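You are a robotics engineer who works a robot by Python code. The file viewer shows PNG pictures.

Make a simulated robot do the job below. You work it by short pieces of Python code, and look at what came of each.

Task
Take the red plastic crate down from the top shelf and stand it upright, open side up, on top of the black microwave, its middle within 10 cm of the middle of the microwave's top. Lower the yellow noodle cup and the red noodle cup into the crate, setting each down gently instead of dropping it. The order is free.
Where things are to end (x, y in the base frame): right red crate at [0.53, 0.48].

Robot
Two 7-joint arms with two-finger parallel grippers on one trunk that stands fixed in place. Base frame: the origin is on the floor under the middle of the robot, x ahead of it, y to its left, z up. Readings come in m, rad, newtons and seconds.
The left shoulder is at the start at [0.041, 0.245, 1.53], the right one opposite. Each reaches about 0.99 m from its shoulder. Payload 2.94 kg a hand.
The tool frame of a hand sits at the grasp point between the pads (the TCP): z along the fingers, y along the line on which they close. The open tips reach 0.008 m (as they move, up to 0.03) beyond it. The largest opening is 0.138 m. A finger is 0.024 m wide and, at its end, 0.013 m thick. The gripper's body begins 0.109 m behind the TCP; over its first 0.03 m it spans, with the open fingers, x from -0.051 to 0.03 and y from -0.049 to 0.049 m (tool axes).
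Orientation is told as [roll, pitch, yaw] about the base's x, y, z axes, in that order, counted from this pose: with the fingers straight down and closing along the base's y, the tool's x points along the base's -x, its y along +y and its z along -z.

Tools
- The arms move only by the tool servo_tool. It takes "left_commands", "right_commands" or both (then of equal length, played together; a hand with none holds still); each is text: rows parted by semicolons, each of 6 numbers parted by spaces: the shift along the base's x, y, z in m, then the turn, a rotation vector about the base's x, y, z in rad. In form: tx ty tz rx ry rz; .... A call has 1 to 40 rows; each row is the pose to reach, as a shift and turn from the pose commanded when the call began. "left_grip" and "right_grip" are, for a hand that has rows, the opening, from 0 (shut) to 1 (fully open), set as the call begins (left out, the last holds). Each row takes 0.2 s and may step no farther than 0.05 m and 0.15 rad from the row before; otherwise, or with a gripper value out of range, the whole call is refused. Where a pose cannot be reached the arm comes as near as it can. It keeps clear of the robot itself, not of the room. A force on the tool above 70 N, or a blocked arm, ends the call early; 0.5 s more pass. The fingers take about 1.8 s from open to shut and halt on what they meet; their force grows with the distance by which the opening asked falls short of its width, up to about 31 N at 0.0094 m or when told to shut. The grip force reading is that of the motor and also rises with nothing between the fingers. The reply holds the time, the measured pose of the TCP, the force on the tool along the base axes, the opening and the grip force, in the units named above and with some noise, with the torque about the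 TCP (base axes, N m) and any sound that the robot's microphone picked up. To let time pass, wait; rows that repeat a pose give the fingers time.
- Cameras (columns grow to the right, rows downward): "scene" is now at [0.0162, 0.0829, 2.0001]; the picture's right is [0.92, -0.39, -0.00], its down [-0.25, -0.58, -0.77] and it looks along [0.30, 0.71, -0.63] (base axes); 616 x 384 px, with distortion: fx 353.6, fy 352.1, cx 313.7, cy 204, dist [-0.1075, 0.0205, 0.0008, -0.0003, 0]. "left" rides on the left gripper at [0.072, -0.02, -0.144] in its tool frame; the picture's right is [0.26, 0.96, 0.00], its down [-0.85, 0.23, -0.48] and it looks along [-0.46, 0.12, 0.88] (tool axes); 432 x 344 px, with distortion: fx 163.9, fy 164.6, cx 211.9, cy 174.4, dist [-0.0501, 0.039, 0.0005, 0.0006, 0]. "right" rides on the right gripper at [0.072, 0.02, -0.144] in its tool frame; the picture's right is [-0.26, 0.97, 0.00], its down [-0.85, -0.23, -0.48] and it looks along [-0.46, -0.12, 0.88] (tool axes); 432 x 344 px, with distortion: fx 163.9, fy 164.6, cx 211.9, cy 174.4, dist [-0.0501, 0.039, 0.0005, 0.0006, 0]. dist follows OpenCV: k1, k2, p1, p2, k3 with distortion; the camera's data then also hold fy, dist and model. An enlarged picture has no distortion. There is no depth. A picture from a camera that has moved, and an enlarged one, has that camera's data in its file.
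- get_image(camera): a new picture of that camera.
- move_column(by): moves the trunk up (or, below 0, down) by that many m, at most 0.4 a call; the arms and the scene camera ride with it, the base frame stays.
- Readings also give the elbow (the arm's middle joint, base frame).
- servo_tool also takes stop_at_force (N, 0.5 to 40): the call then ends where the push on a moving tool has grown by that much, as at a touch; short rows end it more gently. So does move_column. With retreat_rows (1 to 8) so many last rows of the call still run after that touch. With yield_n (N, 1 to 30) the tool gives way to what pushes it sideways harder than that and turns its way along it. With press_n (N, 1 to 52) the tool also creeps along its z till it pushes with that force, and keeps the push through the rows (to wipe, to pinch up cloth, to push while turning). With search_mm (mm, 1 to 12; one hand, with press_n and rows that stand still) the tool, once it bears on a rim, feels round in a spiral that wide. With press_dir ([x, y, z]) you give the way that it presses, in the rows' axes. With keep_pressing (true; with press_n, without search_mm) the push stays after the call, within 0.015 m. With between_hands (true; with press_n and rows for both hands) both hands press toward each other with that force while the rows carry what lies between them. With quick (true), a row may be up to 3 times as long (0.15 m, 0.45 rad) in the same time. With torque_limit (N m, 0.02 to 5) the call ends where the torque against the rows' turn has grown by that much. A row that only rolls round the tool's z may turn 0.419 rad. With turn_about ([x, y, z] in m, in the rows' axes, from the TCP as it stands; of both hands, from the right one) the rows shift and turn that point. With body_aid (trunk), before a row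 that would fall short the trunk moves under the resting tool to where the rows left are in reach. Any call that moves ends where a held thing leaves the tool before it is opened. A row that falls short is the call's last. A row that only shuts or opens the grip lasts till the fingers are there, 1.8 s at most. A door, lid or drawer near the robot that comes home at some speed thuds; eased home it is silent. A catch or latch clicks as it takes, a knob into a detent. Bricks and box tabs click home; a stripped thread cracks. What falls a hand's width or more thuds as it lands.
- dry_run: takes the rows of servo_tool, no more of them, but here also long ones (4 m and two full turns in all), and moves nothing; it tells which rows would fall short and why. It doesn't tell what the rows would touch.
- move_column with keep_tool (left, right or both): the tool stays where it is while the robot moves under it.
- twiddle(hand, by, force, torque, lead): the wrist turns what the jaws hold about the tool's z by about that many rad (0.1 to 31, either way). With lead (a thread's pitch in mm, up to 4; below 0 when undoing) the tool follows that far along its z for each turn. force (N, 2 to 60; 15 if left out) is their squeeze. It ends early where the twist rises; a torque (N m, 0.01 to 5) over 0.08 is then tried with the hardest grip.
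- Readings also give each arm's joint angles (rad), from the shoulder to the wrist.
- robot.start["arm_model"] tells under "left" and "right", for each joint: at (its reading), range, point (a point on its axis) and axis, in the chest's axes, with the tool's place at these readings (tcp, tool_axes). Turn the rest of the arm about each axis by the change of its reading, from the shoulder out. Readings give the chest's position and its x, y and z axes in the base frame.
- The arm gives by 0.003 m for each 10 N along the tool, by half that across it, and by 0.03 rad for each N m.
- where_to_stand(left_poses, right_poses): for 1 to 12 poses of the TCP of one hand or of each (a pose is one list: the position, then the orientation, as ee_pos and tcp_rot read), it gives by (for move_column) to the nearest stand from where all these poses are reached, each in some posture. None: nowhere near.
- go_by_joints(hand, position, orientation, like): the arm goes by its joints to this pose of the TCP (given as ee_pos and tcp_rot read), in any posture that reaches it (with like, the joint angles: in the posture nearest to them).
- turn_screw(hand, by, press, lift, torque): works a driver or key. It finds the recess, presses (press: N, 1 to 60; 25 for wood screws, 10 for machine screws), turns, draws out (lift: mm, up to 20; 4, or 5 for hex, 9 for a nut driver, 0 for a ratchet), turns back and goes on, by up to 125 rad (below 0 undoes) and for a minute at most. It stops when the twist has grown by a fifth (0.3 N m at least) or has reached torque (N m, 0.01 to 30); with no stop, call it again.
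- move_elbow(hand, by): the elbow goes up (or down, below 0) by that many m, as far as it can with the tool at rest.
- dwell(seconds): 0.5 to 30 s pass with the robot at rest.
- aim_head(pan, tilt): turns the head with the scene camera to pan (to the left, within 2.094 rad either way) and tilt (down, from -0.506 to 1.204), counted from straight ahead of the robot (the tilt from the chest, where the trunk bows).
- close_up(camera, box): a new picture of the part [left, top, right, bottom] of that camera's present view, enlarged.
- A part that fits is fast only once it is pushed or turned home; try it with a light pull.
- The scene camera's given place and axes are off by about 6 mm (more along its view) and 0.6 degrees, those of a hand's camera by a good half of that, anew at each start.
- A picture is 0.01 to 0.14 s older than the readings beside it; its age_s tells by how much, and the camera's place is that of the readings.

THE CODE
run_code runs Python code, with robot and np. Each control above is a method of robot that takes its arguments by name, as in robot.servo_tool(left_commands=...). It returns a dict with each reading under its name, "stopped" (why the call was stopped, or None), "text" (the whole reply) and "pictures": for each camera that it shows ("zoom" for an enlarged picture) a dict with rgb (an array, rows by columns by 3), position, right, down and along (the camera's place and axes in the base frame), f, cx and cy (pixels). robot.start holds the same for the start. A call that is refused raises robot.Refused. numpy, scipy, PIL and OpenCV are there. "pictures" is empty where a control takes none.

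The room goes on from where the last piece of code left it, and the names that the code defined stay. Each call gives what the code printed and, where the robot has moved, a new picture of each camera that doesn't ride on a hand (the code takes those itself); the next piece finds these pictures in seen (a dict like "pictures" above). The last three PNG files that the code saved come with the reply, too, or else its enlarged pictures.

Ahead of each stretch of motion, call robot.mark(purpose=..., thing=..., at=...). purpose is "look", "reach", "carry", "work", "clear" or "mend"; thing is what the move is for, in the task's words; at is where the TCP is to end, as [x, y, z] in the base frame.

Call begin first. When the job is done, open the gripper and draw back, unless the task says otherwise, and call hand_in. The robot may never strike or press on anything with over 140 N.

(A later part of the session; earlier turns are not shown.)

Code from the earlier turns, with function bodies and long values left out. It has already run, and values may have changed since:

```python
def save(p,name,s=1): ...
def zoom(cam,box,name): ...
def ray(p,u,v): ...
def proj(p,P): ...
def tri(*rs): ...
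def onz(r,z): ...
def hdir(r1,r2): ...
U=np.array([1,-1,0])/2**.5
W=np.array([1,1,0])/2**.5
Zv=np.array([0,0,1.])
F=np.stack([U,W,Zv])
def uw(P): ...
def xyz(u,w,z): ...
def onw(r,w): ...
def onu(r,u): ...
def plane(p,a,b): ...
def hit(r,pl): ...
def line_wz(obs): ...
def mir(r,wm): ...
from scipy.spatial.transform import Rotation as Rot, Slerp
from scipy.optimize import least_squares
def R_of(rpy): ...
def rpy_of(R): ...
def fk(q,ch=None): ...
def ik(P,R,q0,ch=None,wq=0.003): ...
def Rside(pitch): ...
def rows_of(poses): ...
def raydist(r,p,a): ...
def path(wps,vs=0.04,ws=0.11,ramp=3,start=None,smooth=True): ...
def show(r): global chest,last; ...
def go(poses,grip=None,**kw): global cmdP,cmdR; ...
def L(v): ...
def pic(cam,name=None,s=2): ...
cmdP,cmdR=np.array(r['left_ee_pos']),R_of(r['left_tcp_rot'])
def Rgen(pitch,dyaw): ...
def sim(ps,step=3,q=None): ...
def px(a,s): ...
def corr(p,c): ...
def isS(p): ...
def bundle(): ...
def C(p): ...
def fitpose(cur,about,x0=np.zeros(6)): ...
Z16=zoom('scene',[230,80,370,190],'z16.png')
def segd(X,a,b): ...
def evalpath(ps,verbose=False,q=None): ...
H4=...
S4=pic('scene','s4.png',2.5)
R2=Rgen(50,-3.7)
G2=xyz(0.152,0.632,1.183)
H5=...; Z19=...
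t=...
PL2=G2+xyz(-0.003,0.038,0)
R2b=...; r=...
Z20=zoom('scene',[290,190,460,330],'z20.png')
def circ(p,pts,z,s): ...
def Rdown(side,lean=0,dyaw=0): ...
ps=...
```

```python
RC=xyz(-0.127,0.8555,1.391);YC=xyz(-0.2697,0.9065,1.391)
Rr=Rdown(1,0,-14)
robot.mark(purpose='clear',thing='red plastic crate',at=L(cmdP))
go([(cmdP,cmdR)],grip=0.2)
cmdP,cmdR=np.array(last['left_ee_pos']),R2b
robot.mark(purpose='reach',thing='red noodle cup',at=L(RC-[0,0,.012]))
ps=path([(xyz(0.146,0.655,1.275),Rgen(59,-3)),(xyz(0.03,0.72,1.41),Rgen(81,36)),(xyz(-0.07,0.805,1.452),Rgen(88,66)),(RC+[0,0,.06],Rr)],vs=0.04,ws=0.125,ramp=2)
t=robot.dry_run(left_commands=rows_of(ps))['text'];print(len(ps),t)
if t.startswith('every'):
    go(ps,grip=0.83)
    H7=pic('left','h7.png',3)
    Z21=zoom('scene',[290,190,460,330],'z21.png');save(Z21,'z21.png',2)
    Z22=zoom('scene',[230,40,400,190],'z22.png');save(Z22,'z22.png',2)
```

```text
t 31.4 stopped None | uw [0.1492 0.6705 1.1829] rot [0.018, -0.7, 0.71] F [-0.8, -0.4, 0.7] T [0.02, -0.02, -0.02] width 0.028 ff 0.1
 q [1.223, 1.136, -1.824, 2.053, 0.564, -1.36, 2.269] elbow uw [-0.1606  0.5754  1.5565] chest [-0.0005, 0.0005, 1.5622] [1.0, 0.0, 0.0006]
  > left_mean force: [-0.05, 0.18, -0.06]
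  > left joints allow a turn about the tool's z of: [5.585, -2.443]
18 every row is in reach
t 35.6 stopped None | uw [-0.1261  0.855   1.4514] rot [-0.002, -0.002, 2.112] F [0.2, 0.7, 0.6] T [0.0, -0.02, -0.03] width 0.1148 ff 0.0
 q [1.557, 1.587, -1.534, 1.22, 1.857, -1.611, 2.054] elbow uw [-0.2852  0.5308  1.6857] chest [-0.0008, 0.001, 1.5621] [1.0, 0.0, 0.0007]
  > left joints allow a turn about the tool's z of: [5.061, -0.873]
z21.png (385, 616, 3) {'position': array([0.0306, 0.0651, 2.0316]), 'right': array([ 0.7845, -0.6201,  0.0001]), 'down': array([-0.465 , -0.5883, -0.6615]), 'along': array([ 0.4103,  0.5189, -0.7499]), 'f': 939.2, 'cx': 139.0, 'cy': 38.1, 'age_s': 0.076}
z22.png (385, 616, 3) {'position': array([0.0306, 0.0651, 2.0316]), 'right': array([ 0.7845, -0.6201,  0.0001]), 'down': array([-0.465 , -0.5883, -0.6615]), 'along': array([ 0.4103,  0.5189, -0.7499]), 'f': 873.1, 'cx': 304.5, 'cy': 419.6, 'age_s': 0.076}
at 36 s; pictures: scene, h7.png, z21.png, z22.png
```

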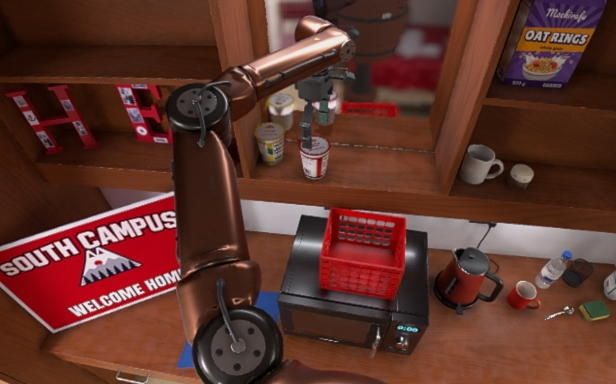

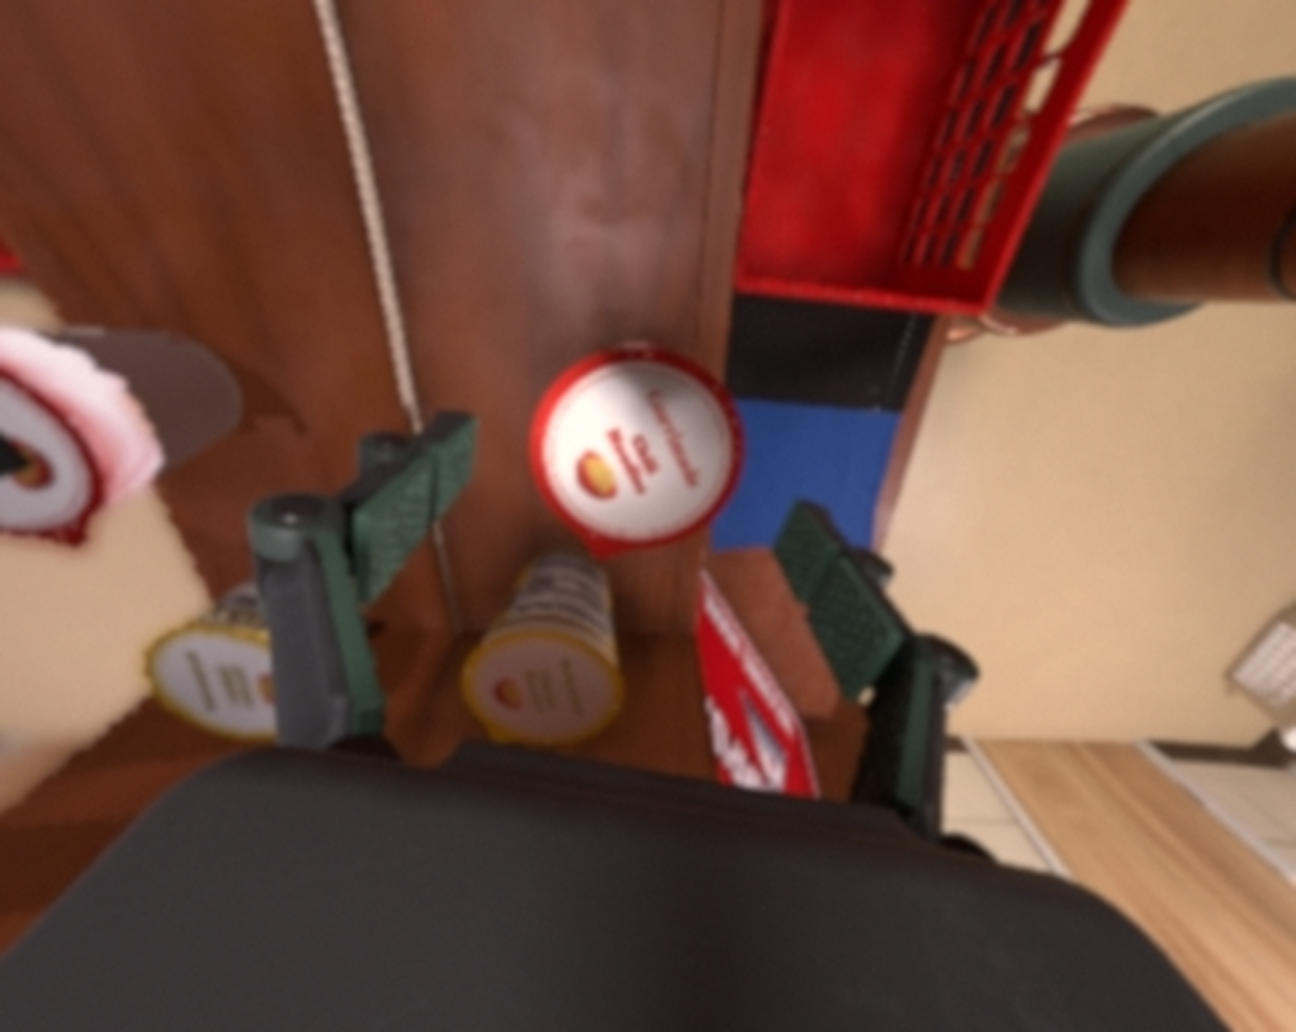

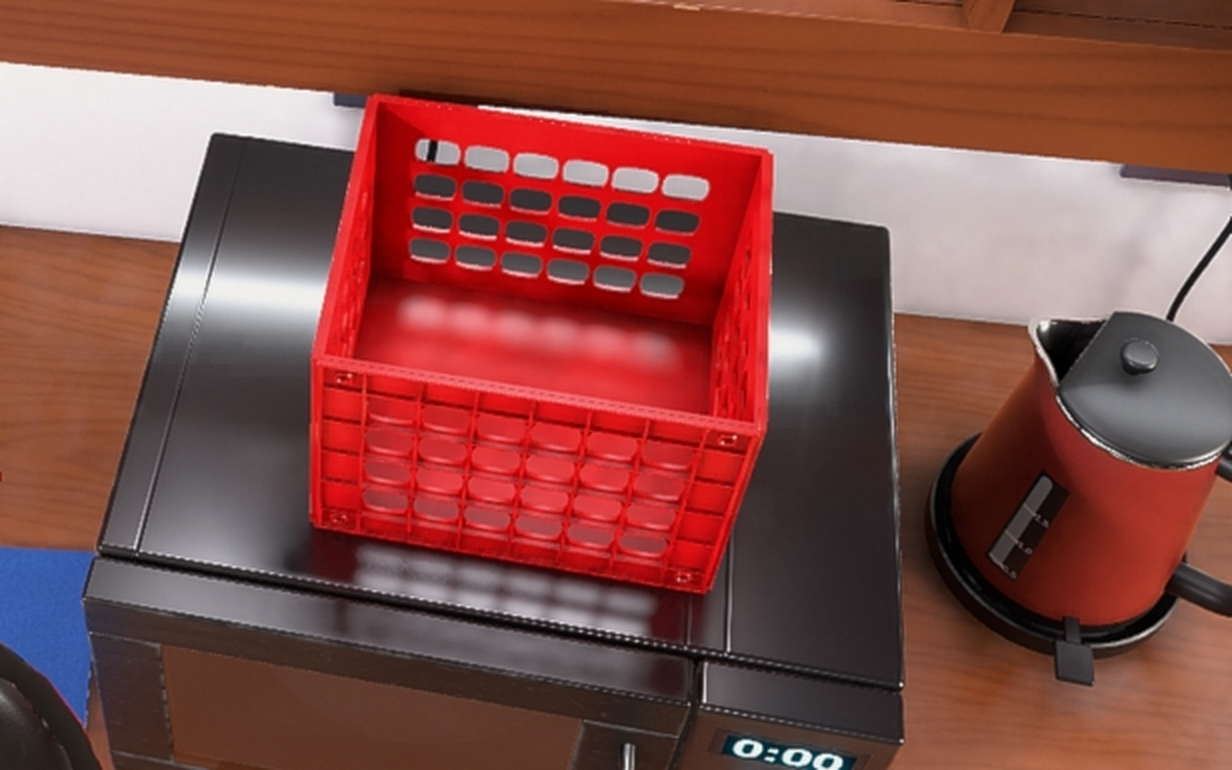

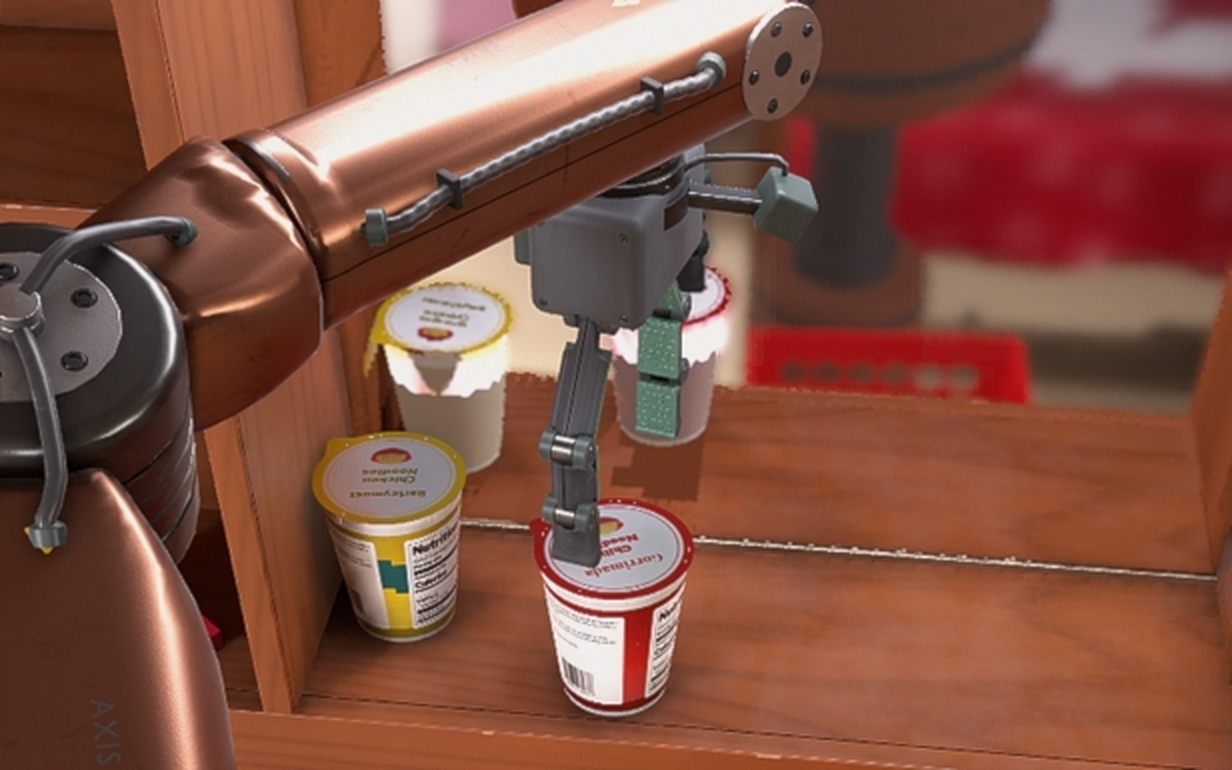

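```python
print('R',circ(H7,[(531,445),(745,445),(636,347),(660,546),(560,522),(560,375),(715,375),(715,515)],1.391,3))
print('Y',circ(H7,[(463,685),(625,688),(545,628),(545,746),(487,645),(602,645),(600,730)],1.391,3))
for n,a,b in[('Rlogo',(880,545),(595,475)),('Ylogo',(516,422),(508,693))]:
    t=tri(ray(C(Z16),*px(a,2.5)),ray(C(H7),*px(b,3)));print(n,uw(t[0]),t[1])
t=tri(ray(C(Z21),*px((312,360),2)),ray(C(H7),*px((988,316),3)));print('FLt',uw(t[0]),t[1])
K=np.array([uw(onz(ray(C(Z21),*px(a,2)),1.208)) for a in[(312,360),(766,433),(773,151),(368,94)]]);print(K,K.mean(0),K.mean(0)@F)
Ki=np.array([uw(onz(ray(C(Z21),*px(a,2)),1.208)) for a in[(326,355),(752,421),(761,155),(379,102)]]);print(Ki,Ki.mean(0))
print('floor',uw(onw(ray(C(Z21),*px((712,325),2)),Ki[2,1])),uw(onw(ray(C(Z21),*px((369,279),2)),Ki[3,1])))
TP=np.array(last['left_ee_pos']);TR=R_of(last['left_tcp_rot'])
for n,a in[('L tip in',(478,417)),('L tip out',(440,411)),('L j1 out',(360,445)),('L j2 out',(250,515)),('L j2',(291,516)),('L pad gap',(437,452)),('L pad2 top',(355,510)),('R tip in',(799,501)),('R j2 out',(978,675)),('R pad2 top',(903,632))]:
    print(n,TR.T@(hit(ray(C(H7),*px(a,3)),(TP+0.0125*TR[:,0],TR[:,0]))-TP))
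print('mirror',uw(onz(ray(C(H7),*px((385,300),3)),1.29)))
```

```text
R (array([-0.1294,  0.8569,  0.047 ]), np.float64(0.001169339902866419))
Y (array([-0.2733,  0.9067,  0.047 ]), np.float64(0.0019686238974366554))
Rlogo [-0.1373  0.8752  1.39  ] [0.0011, 0.0011]
Ylogo [-0.2735  0.9278  1.3918] [0.0008, 0.0008]
FLt [-0.0823  0.5984  1.2094] [0.0006, 0.0006]
[[-0.083   0.5993  1.208 ]
 [ 0.1479  0.5828  1.208 ]
 [ 0.1609  0.7683  1.208 ]
 [-0.0706  0.7849  1.208 ]] [0.0388 0.6838 1.208 ] [0.511  0.4561 1.208 ]
[[-0.0761  0.6032  1.208 ]
 [ 0.1412  0.589   1.208 ]
 [ 0.1541  0.7646  1.208 ]
 [-0.0637  0.7794  1.208 ]] [0.0389 0.6841 1.208 ]
floor [0.1542 0.7646 1.0383] [-0.0646  0.7794  1.032 ]
L tip in [ 0.0125 -0.0601  0.0161]
L tip out [ 0.0125 -0.0715  0.0128]
L j1 out [ 0.0125 -0.0786 -0.0253]
L j2 out [ 0.0125 -0.0795 -0.0644]
L j2 [ 0.0125 -0.0738 -0.062 ]
L pad gap [ 0.0125 -0.0615 -0.0185]
L pad2 top [ 0.0125 -0.0653 -0.0551]
R tip in [0.0125 0.0547 0.0143]
R j2 out [ 0.0125  0.0726 -0.0649]
R pad2 top [ 0.0125  0.0595 -0.0545]
mirror [-0.0749  1.0019  1.29  ]
at 36 s; pictures: none, as the robot has not moved
```

```python
RC=xyz(-0.1285,0.8545,1.391);YC=xyz(-0.2715,0.905,1.391)
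GRc=RC-[0,0,.006]
robot.mark(purpose='reach',thing='red noodle cup',at=L(GRc))
r=go(path([(GRc,Rr)],vs=0.025,ramp=2))
if not r['stopped'] and np.linalg.norm(r['left_force'])<3:
    r=go([(GRc,Rr)],grip=0.086/0.138)
H8=pic('left','h8.png',2.5)
```

```text
t 37.2 stopped None | uw [-0.1291  0.8559  1.3825] rot [-0.003, -0.002, 2.112] F [-0.6, -0.1, 0.5] T [0.0, -0.02, -0.02] width 0.1148 ff 0.0
 q [1.433, 1.595, -1.546, 1.286, 1.864, -1.466, 2.068] elbow uw [-0.2912  0.5363  1.6684] chest [-0.0006, 0.0009, 1.5621] [1.0, 0.0, 0.0006]
  > left joints allow a turn about the tool's z of: [5.061, -0.873]
t 38.0 stopped None | uw [-0.1288  0.8557  1.3828] rot [-0.003, -0.002, 2.112] F [-0.9, -0.5, 0.3] T [0.03, 0.02, -0.01] width 0.09 ff 10.9
 q [1.435, 1.595, -1.546, 1.286, 1.864, -1.466, 2.07] elbow uw [-0.2912  0.5363  1.6684] chest [-0.0006, 0.0008, 1.5621] [1.0, 0.0, 0.0006]
  > left_mean force: [0.06, 0.32, 0.16]
  > left joints allow a turn about the tool's z of: [5.061, -0.873]
at 38 s; pictures: scene, h8.png
```

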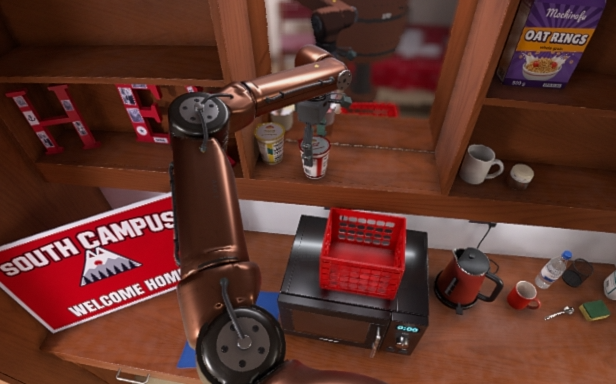

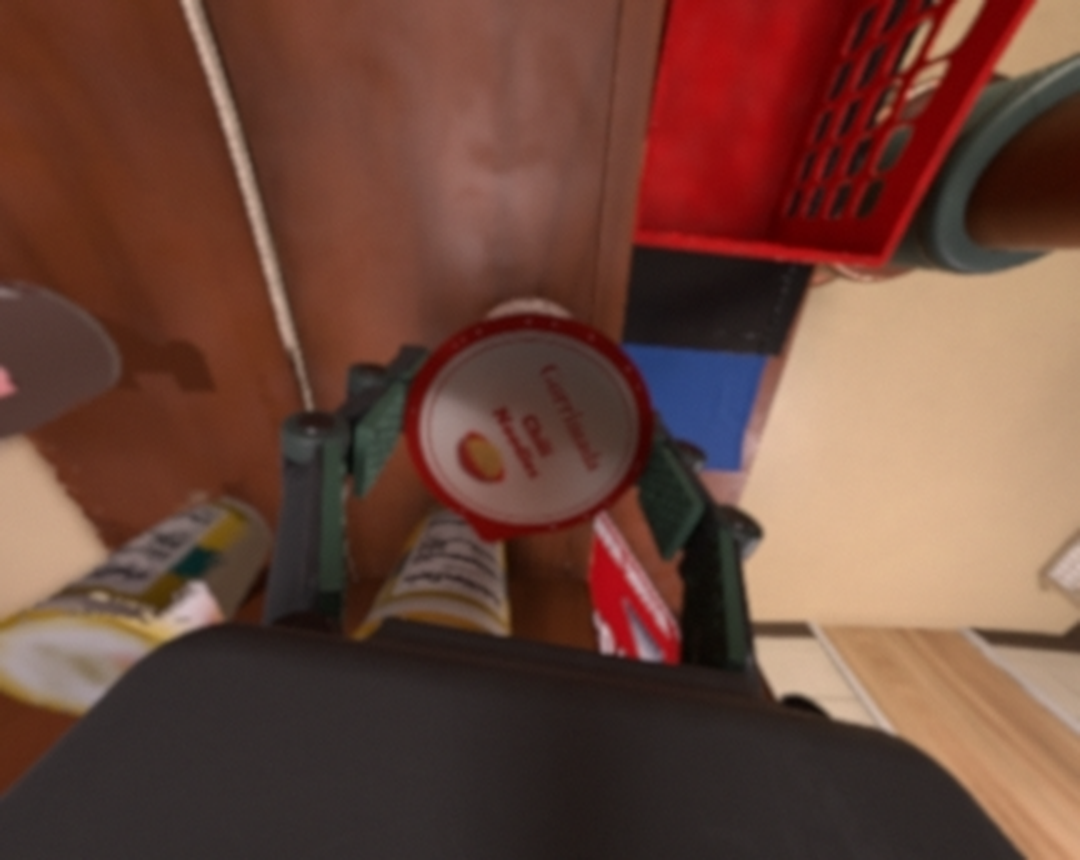

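```python
CC=xyz(0.0388,0.684,0);e1=xyz(np.cos(.07),-np.sin(.07),0);e2=np.cross(Zv,e1)
PR=CC+0.054*e1+[0,0,1.138]
robot.mark(purpose='carry',thing='red noodle cup',at=L(PR))
ps=path([(GRc+xyz(0.004,-0.004,0.022),Rr),(xyz(-0.02,0.745,1.408),Rr),(PR+xyz(-0.012,0.004,0.235),Rr),(PR+[0,0,.185],Rr)],vs=0.03,ramp=3)
t=robot.dry_run(left_commands=rows_of(ps+[(PR,Rr)]))['text'];print(len(ps),t)
if t.startswith('every'):
    go(ps)
    H9=pic('left','h9.png',2.5)
    Z23=zoom('scene',[270,140,480,320],'z23.png');save(Z23,'z23.png',2)
```

```text
15 every row is in reach
t 41.5 stopped None | uw [0.0925 0.6798 1.3222] rot [-0.002, -0.002, 2.112] F [-0.1, 0.3, -1.2] T [0.0, 0.0, 0.01] width 0.09 ff 11.5
 q [1.503, 1.433, -1.588, 1.876, 1.745, -1.307, 2.819] elbow uw [-0.234   0.5573  1.6664] chest [-0.0004, 0.0006, 1.5621] [1.0, 0.0, 0.0005]
  > left joints allow a turn about the tool's z of: [5.76, -0.175]
z23.png (385, 616, 3) {'position': array([0.031 , 0.0647, 2.0316]), 'right': array([ 0.7845, -0.6202, -0.0003]), 'down': array([-0.4652, -0.5881, -0.6616]), 'along': array([ 0.4101,  0.5191, -0.7499]), 'f': 728.9, 'cx': 175.8, 'cy': 136.3, 'age_s': 0.095}
at 42 s; pictures: scene, h9.png, z23.png
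```

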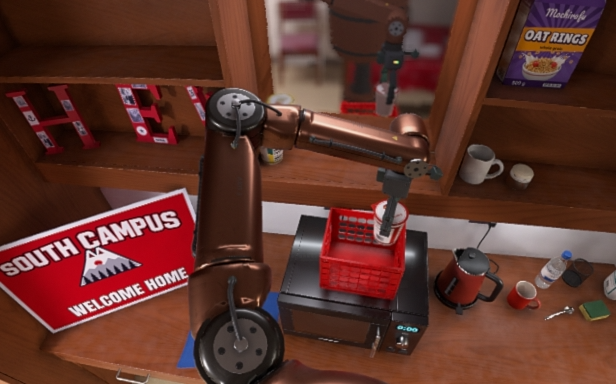

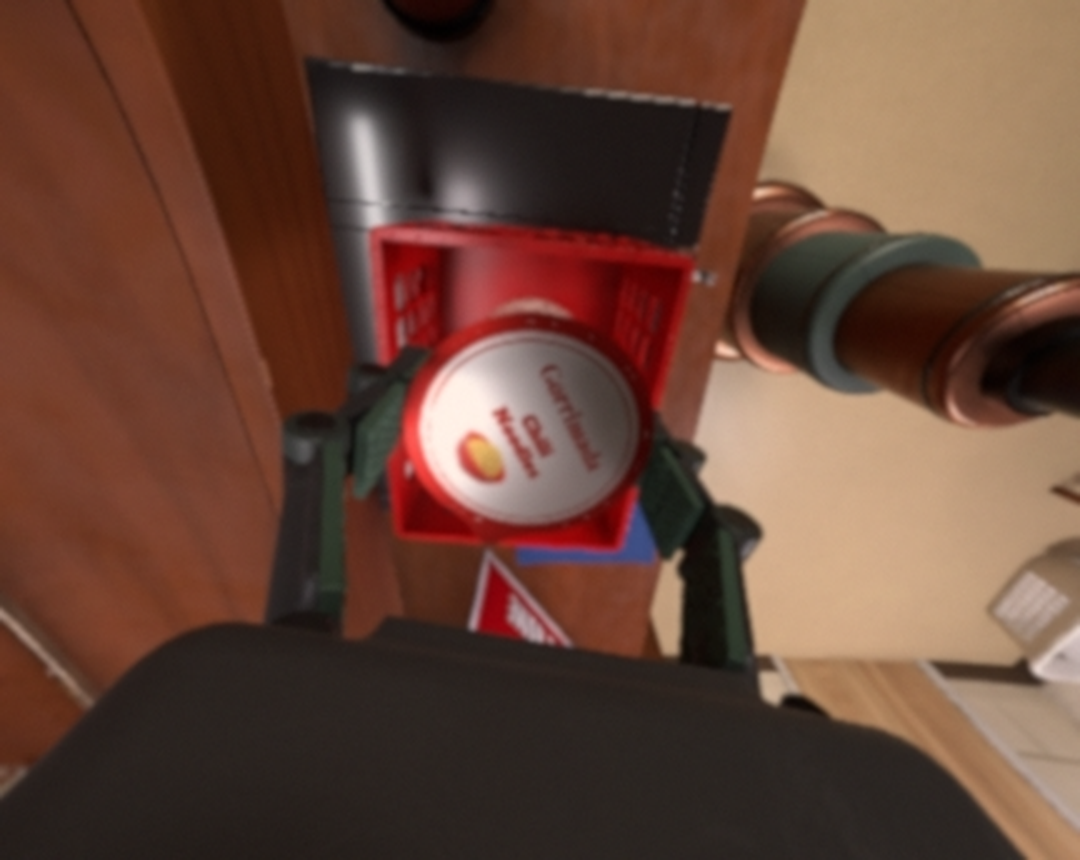

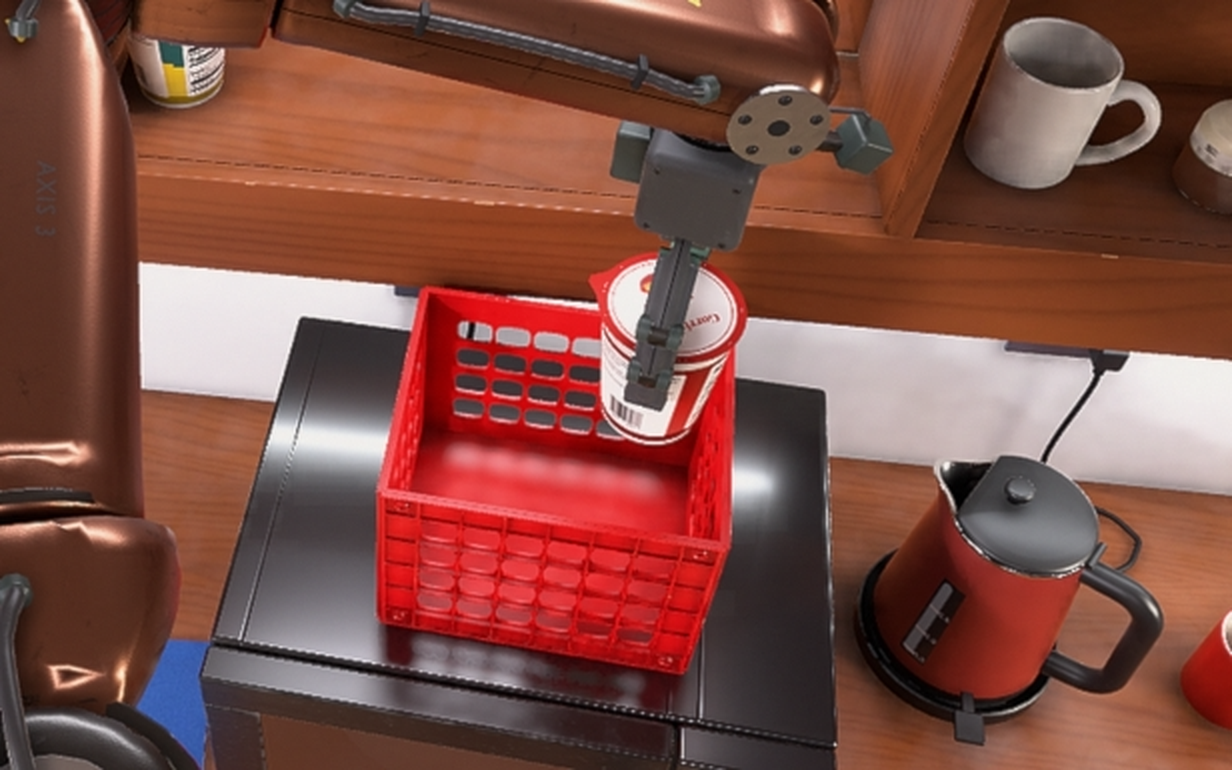

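```python
def cr(P): return np.array([(P-CC)@e1,(P-CC)@e2,P[2]])
wall=[cr(onz(ray(C(H9),*px(a,2.5)),1.208)) for a in[(383,240),(681,270),(404,532),(616,543)]];print(wall)
c,e=circ(H9,[(403,425),(656,427),(530,313),(545,535),(440,345),(620,345),(440,500),(620,503)],last['left_ee_pos'][2]+.008,2.5);cup=cr(xyz(c[0],c[1],0));print(cup,c[2],e)
gap=(wall[0][0]+wall[1][0])/2-cup[0]-c[2];print('gap',gap)
if 0.003<gap<0.014:
    r=go(path([(PR+[0,0,.011],Rr)],vs=0.026,ramp=3))
    if not r['stopped']:
        r=go([(PR+[0,0,z],Rr) for z in np.arange(0.008,-0.0121,-0.0025)],stop_at_force=2)
    H10=pic('left','h10.png',2.5)
    Z24=zoom('scene',[290,190,460,330],'z24.png');save(Z24,'z24.png',2)
```

```text
[array([0.1093, 0.0899, 1.208 ]), array([ 0.1091, -0.0847,  1.208 ]), array([-0.1085,  0.0895,  1.208 ]), array([-0.1043, -0.0866,  1.208 ])]
[0.0542 0.     0.    ] 0.04725977733595228 0.0006232649999741574
gap 0.0077815834346910695
t 44.0 stopped None | uw [0.0922 0.6801 1.1491] rot [-0.003, -0.002, 2.112] F [0.6, 0.0, -2.2] T [0.0, 0.04, 0.05] width 0.09 ff 11.1
 q [1.25, 1.271, -1.688, 1.772, 1.534, -1.023, 2.869] elbow uw [-0.1987  0.5753  1.5859] chest [-0.0008, 0.0007, 1.5615] [1.0, 0.0, 0.0004]
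  > left joints allow a turn about the tool's z of: [5.76, 0.0]
t 45.9 stopped stopped in row 7 (left hand): the force on the tool changed by as much as was asked; the commanded pose now lies on the row's line, as far along as the tool got | uw [0.0929 0.6783 1.1364] rot [-0.002, -0.002, 2.112] F [-0.1, 0.4, 0.0] T [-0.02, 0.02, 0.0] width 0.09 ff 10.2
 q [1.232, 1.255, -1.688, 1.754, 1.522, -1.011, 2.869] elbow uw [-0.1979  0.5727  1.5806] chest [-0.0007, 0.0008, 1.5614] [1.0, 0.0, 0.0003]
  > left joints allow a turn about the tool's z of: [5.76, 0.0]
  > stopped in row 7 (left hand): the force on the tool changed by as much as was asked; the commanded pose now lies on the row's line, as far along as the tool got
z24.png (385, 616, 3) {'position': array([0.0313, 0.0649, 2.0303]), 'right': array([ 0.7845, -0.6202, -0.0003]), 'down': array([-0.4652, -0.5882, -0.6615]), 'along': array([ 0.4101,  0.519 , -0.75  ]), 'f': 939.2, 'cx': 139.0, 'cy': 38.1, 'age_s': 0.101}
at 46 s; pictures: scene, h10.png, z24.png
```

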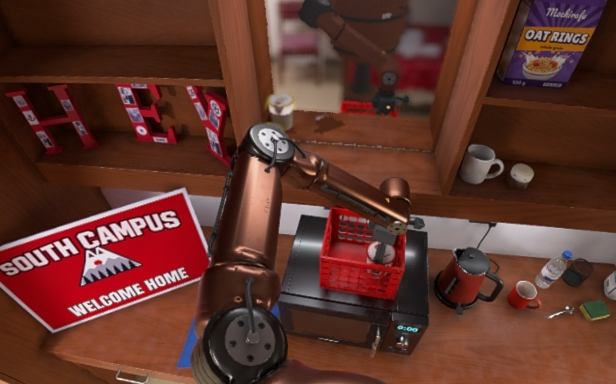

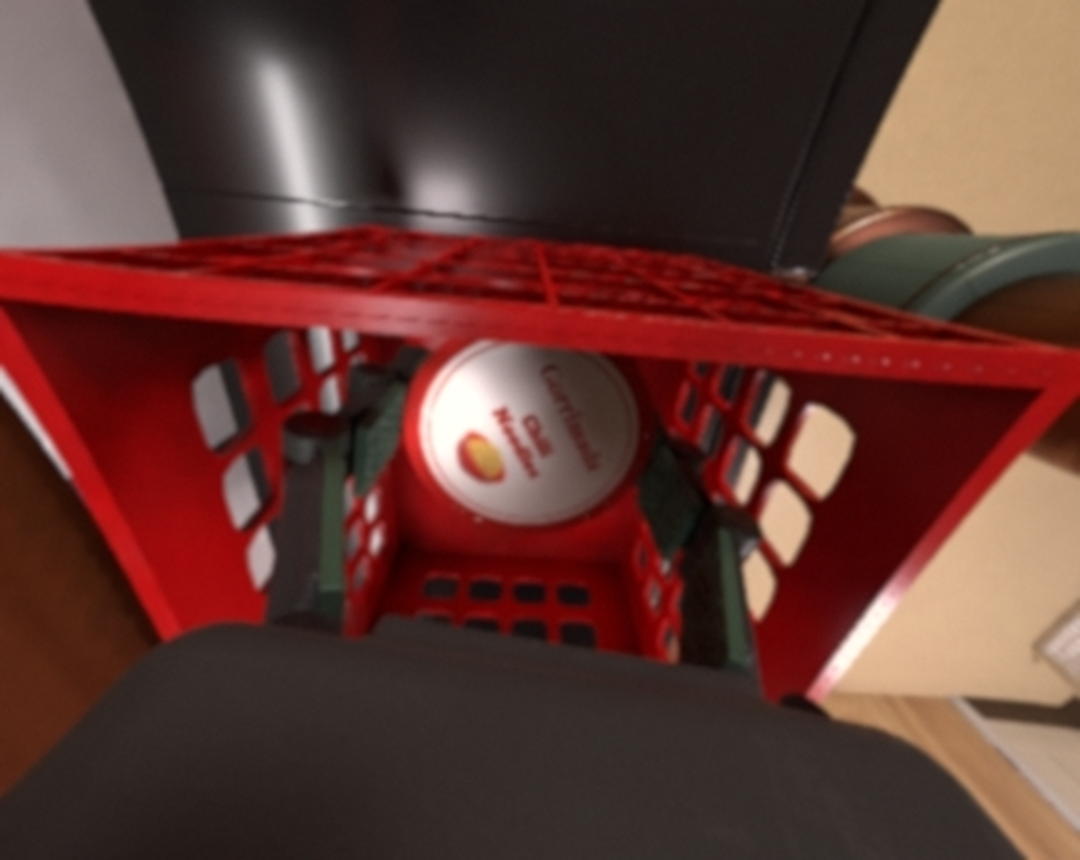

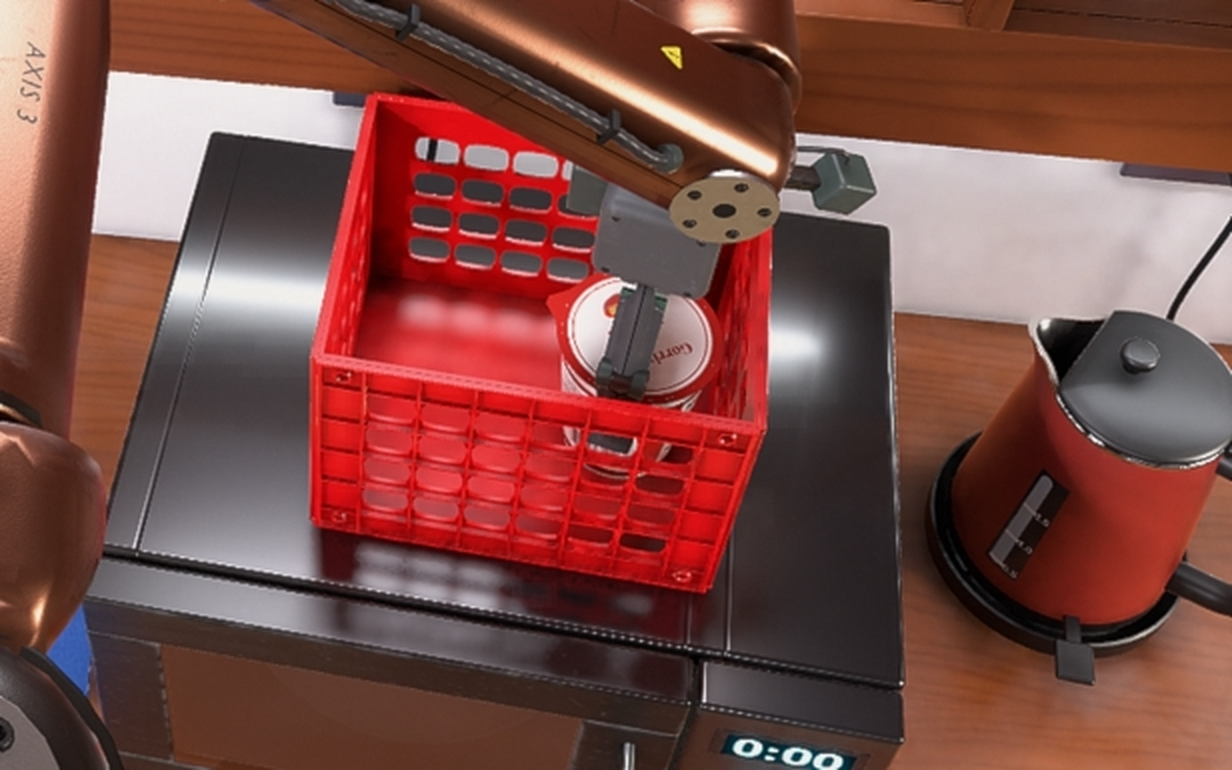

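```python
stR=last
cmdP,cmdR=np.r_[PR[:2],last['left_ee_pos'][2]],Rr
Ry=Rdown(1,15,-10);GY=YC+0.0065*Ry[:,2]
robot.mark(purpose='clear',thing='red noodle cup',at=L(PR+[0,0,.13]))
ps=path([(PR+[0,0,.125],Rr),(xyz(0.04,0.715,1.37),Rdown(1,2,-14)),(xyz(-0.13,0.85,1.445),Rdown(1,11,-11)),(GY-0.06*Ry[:,2],Ry)],vs=0.04,ramp=3)
t=robot.dry_run(left_commands=rows_of(ps+[(GY,Ry)]))['text'];print(len(ps),t)
if t.startswith('every'):
    go([(cmdP,cmdR)],grip=0.8)
    robot.mark(purpose='reach',thing='yellow noodle cup',at=L(GY))
    go(ps)
    H11=pic('left','h11.png',3)
    Z25=zoom('scene',[200,20,450,310],'z25.png');save(Z25,'z25.png',2.5)
```

```text
19 every row is in reach
t 46.6 stopped None | uw [0.0931 0.6785 1.1362] rot [-0.002, -0.002, 2.112] F [0.3, 0.0, 0.5] T [0.03, -0.03, -0.01] width 0.11 ff 0.2
 q [1.23, 1.253, -1.688, 1.751, 1.524, -1.011, 2.868] elbow uw [-0.1949  0.5747  1.5789] chest [-0.001, 0.0006, 1.5615] [1.0, 0.0, 0.0005]
  > left_mean force: [-0.17, 0.0, -0.33]
  > left joints allow a turn about the tool's z of: [5.76, 0.0]
t 51.1 stopped None | uw [-0.2582  0.9031  1.4445] rot [0.0, -0.258, 2.181] F [-0.4, -1.0, 0.0] T [0.0, 0.0, 0.03] width 0.11 ff 0.0
 q [1.48, 1.546, -1.581, 0.967, 1.642, -1.641, 1.876] elbow uw [-0.2723  0.5434  1.6682] chest [0.0019, 0.0021, 1.5612] [1.0, 0.0, 0.0004]
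  > left joints allow a turn about the tool's z of: [4.887, -1.047]
z25.png (385, 616, 3) {'position': array([0.0311, 0.0649, 2.031 ]), 'right': array([ 0.7845, -0.6202, -0.0002]), 'down': array([-0.4652, -0.5882, -0.6615]), 'along': array([ 0.4101,  0.519 , -0.7499]), 'f': 449.2, 'cx': 292.3, 'cy': 246.2, 'age_s': 0.072}
at 51 s; pictures: scene, h11.png, z25.png
```

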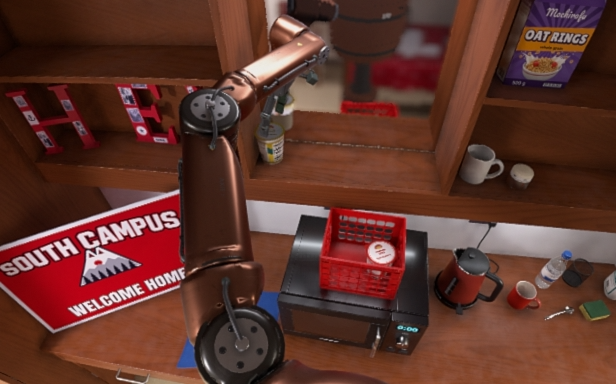

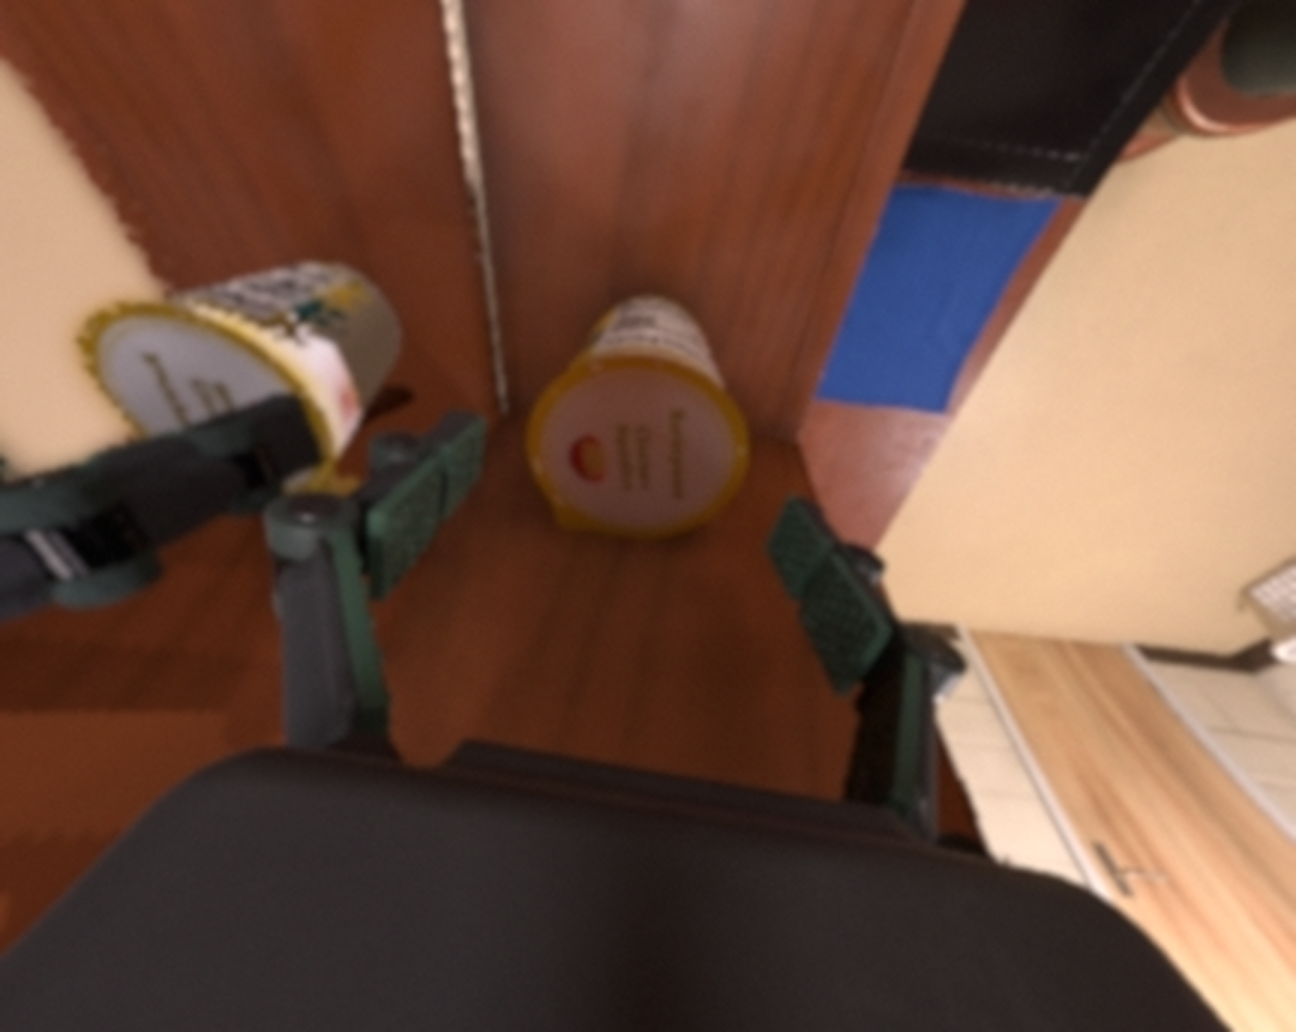

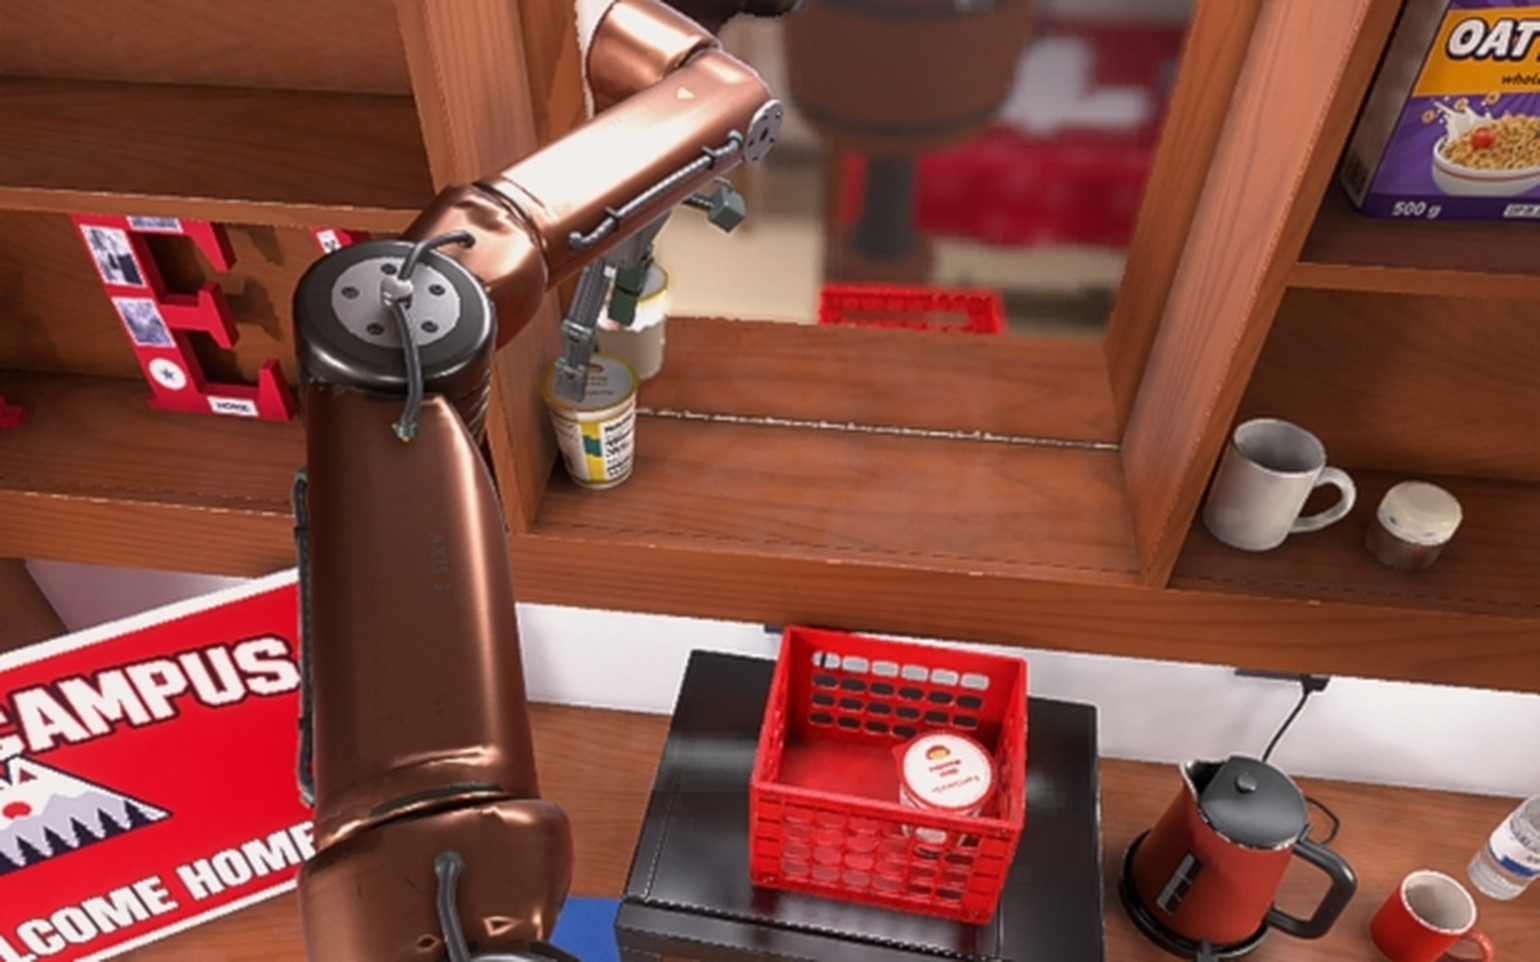

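```python
c,e=circ(H11,[(527,440),(750,448),(632,355),(650,538),(556,379),(720,385),(720,512),(548,497)],1.391,3);print(c,e,uw(YC))
if np.hypot(*(c[:2]-uw(YC)[:2]))<0.005:
    robot.mark(purpose='reach',thing='yellow noodle cup',at=L(GY))
    r=go(path([(GY,Ry)],vs=0.022,ramp=2))
    if not r['stopped'] and np.linalg.norm(r['left_force'])<3:
        r=go([(GY,Ry)],grip=0.0858/0.138);stY=r
    H12=pic('left','h12.png',2.5)
```

```text
[-0.2727  0.9069  0.0469] 0.0008646845272598791 [-0.2715  0.905   1.391 ]
t 52.6 stopped None | uw [-0.2727  0.905   1.3854] rot [0.0, -0.259, 2.181] F [0.6, 1.1, -0.4] T [0.04, 0.0, 0.0] width 0.11 ff 0.0
 q [1.398, 1.553, -1.641, 0.997, 1.696, -1.511, 1.887] elbow uw [-0.2821  0.5427  1.6524] chest [0.0, 0.0006, 1.5594] [1.0, 0.0, 0.0005]
  > left joints allow a turn about the tool's z of: [4.887, -1.047]
t 53.3 stopped None | uw [-0.2727  0.9068  1.3851] rot [0.0, -0.259, 2.181] F [0.3, 0.3, 0.1] T [-0.03, 0.01, 0.0] width 0.09 ff 9.6
 q [1.396, 1.553, -1.641, 0.991, 1.696, -1.511, 1.883] elbow uw [-0.2823  0.542   1.6537] chest [0.0, 0.0007, 1.5594] [1.0, 0.0, 0.0005]
  > left_mean force: [-0.07, 0.05, 0.3]
  > left joints allow a turn about the tool's z of: [4.887, -1.047]
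at 53 s; pictures: scene, h12.png
```

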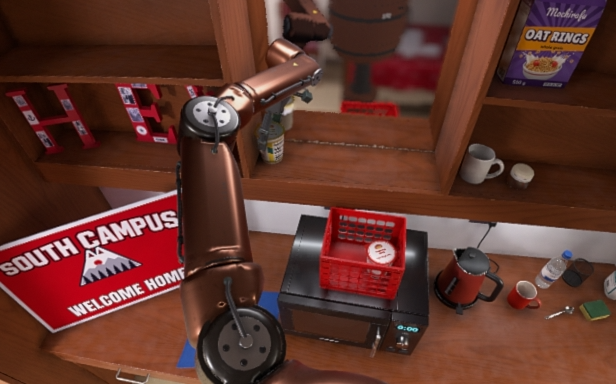

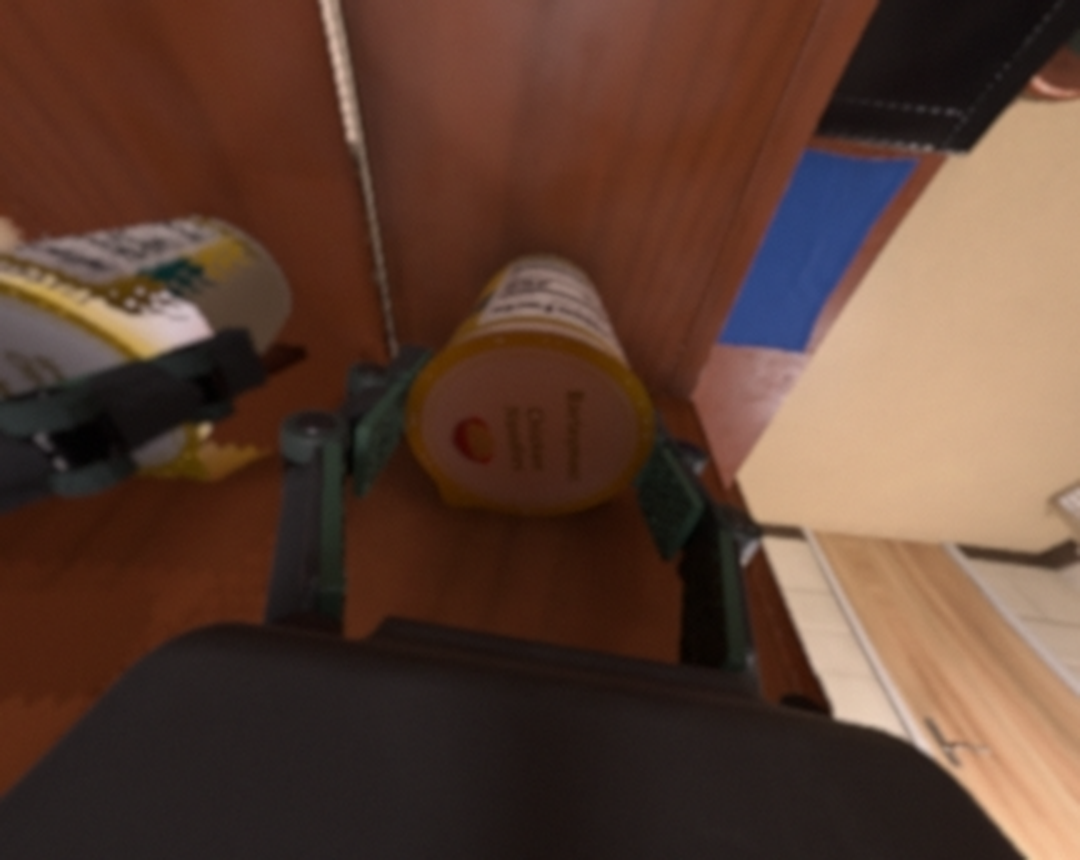

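```python
Ry2=Rdown(1,15,-12)
PY=CC-0.0535*e1+[0,0,1.1387]
robot.mark(purpose='carry',thing='yellow noodle cup',at=L(PY))
ps=path([(GY+xyz(0.016,-0.003,0.02),Ry),(xyz(-0.17,0.85,1.413),Ry),(xyz(-0.06,0.735,1.408),Ry2),(PY+xyz(-0.005,0.005,0.235),Ry2),(PY+[0,0,.185],Ry2)],vs=0.03,ramp=3)
t=robot.dry_run(left_commands=rows_of(ps+[(PY-[0,0,.008],Ry2)]))['text'];print(len(ps),t)
if t.startswith('every'):
    go(ps)
    H13=pic('left','h13.png',2.5)
    Z26=zoom('scene',[270,140,480,320],'z26.png');save(Z26,'z26.png',2)
```

```text
17 every row is in reach
t 57.1 stopped None | uw [-0.0148  0.6874  1.3253] rot [0.0, -0.267, 2.147] F [0.1, -0.3, -1.4] T [0.02, -0.01, 0.01] width 0.09 ff 9.4
 q [1.497, 1.534, -1.635, 1.965, 1.648, -1.515, 2.85] elbow uw [-0.2687  0.5428  1.6707] chest [0.0002, 0.0004, 1.5598] [1.0, 0.0, 0.0004]
  > left joints allow a turn about the tool's z of: [5.76, -0.175]
z26.png (385, 616, 3) {'position': array([0.0312, 0.0647, 2.0301]), 'right': array([ 0.7845, -0.6201, -0.0003]), 'down': array([-0.4652, -0.5882, -0.6615]), 'along': array([ 0.4101,  0.5191, -0.7499]), 'f': 728.9, 'cx': 175.8, 'cy': 136.3, 'age_s': 0.091}
at 57 s; pictures: scene, h13.png, z26.png
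```

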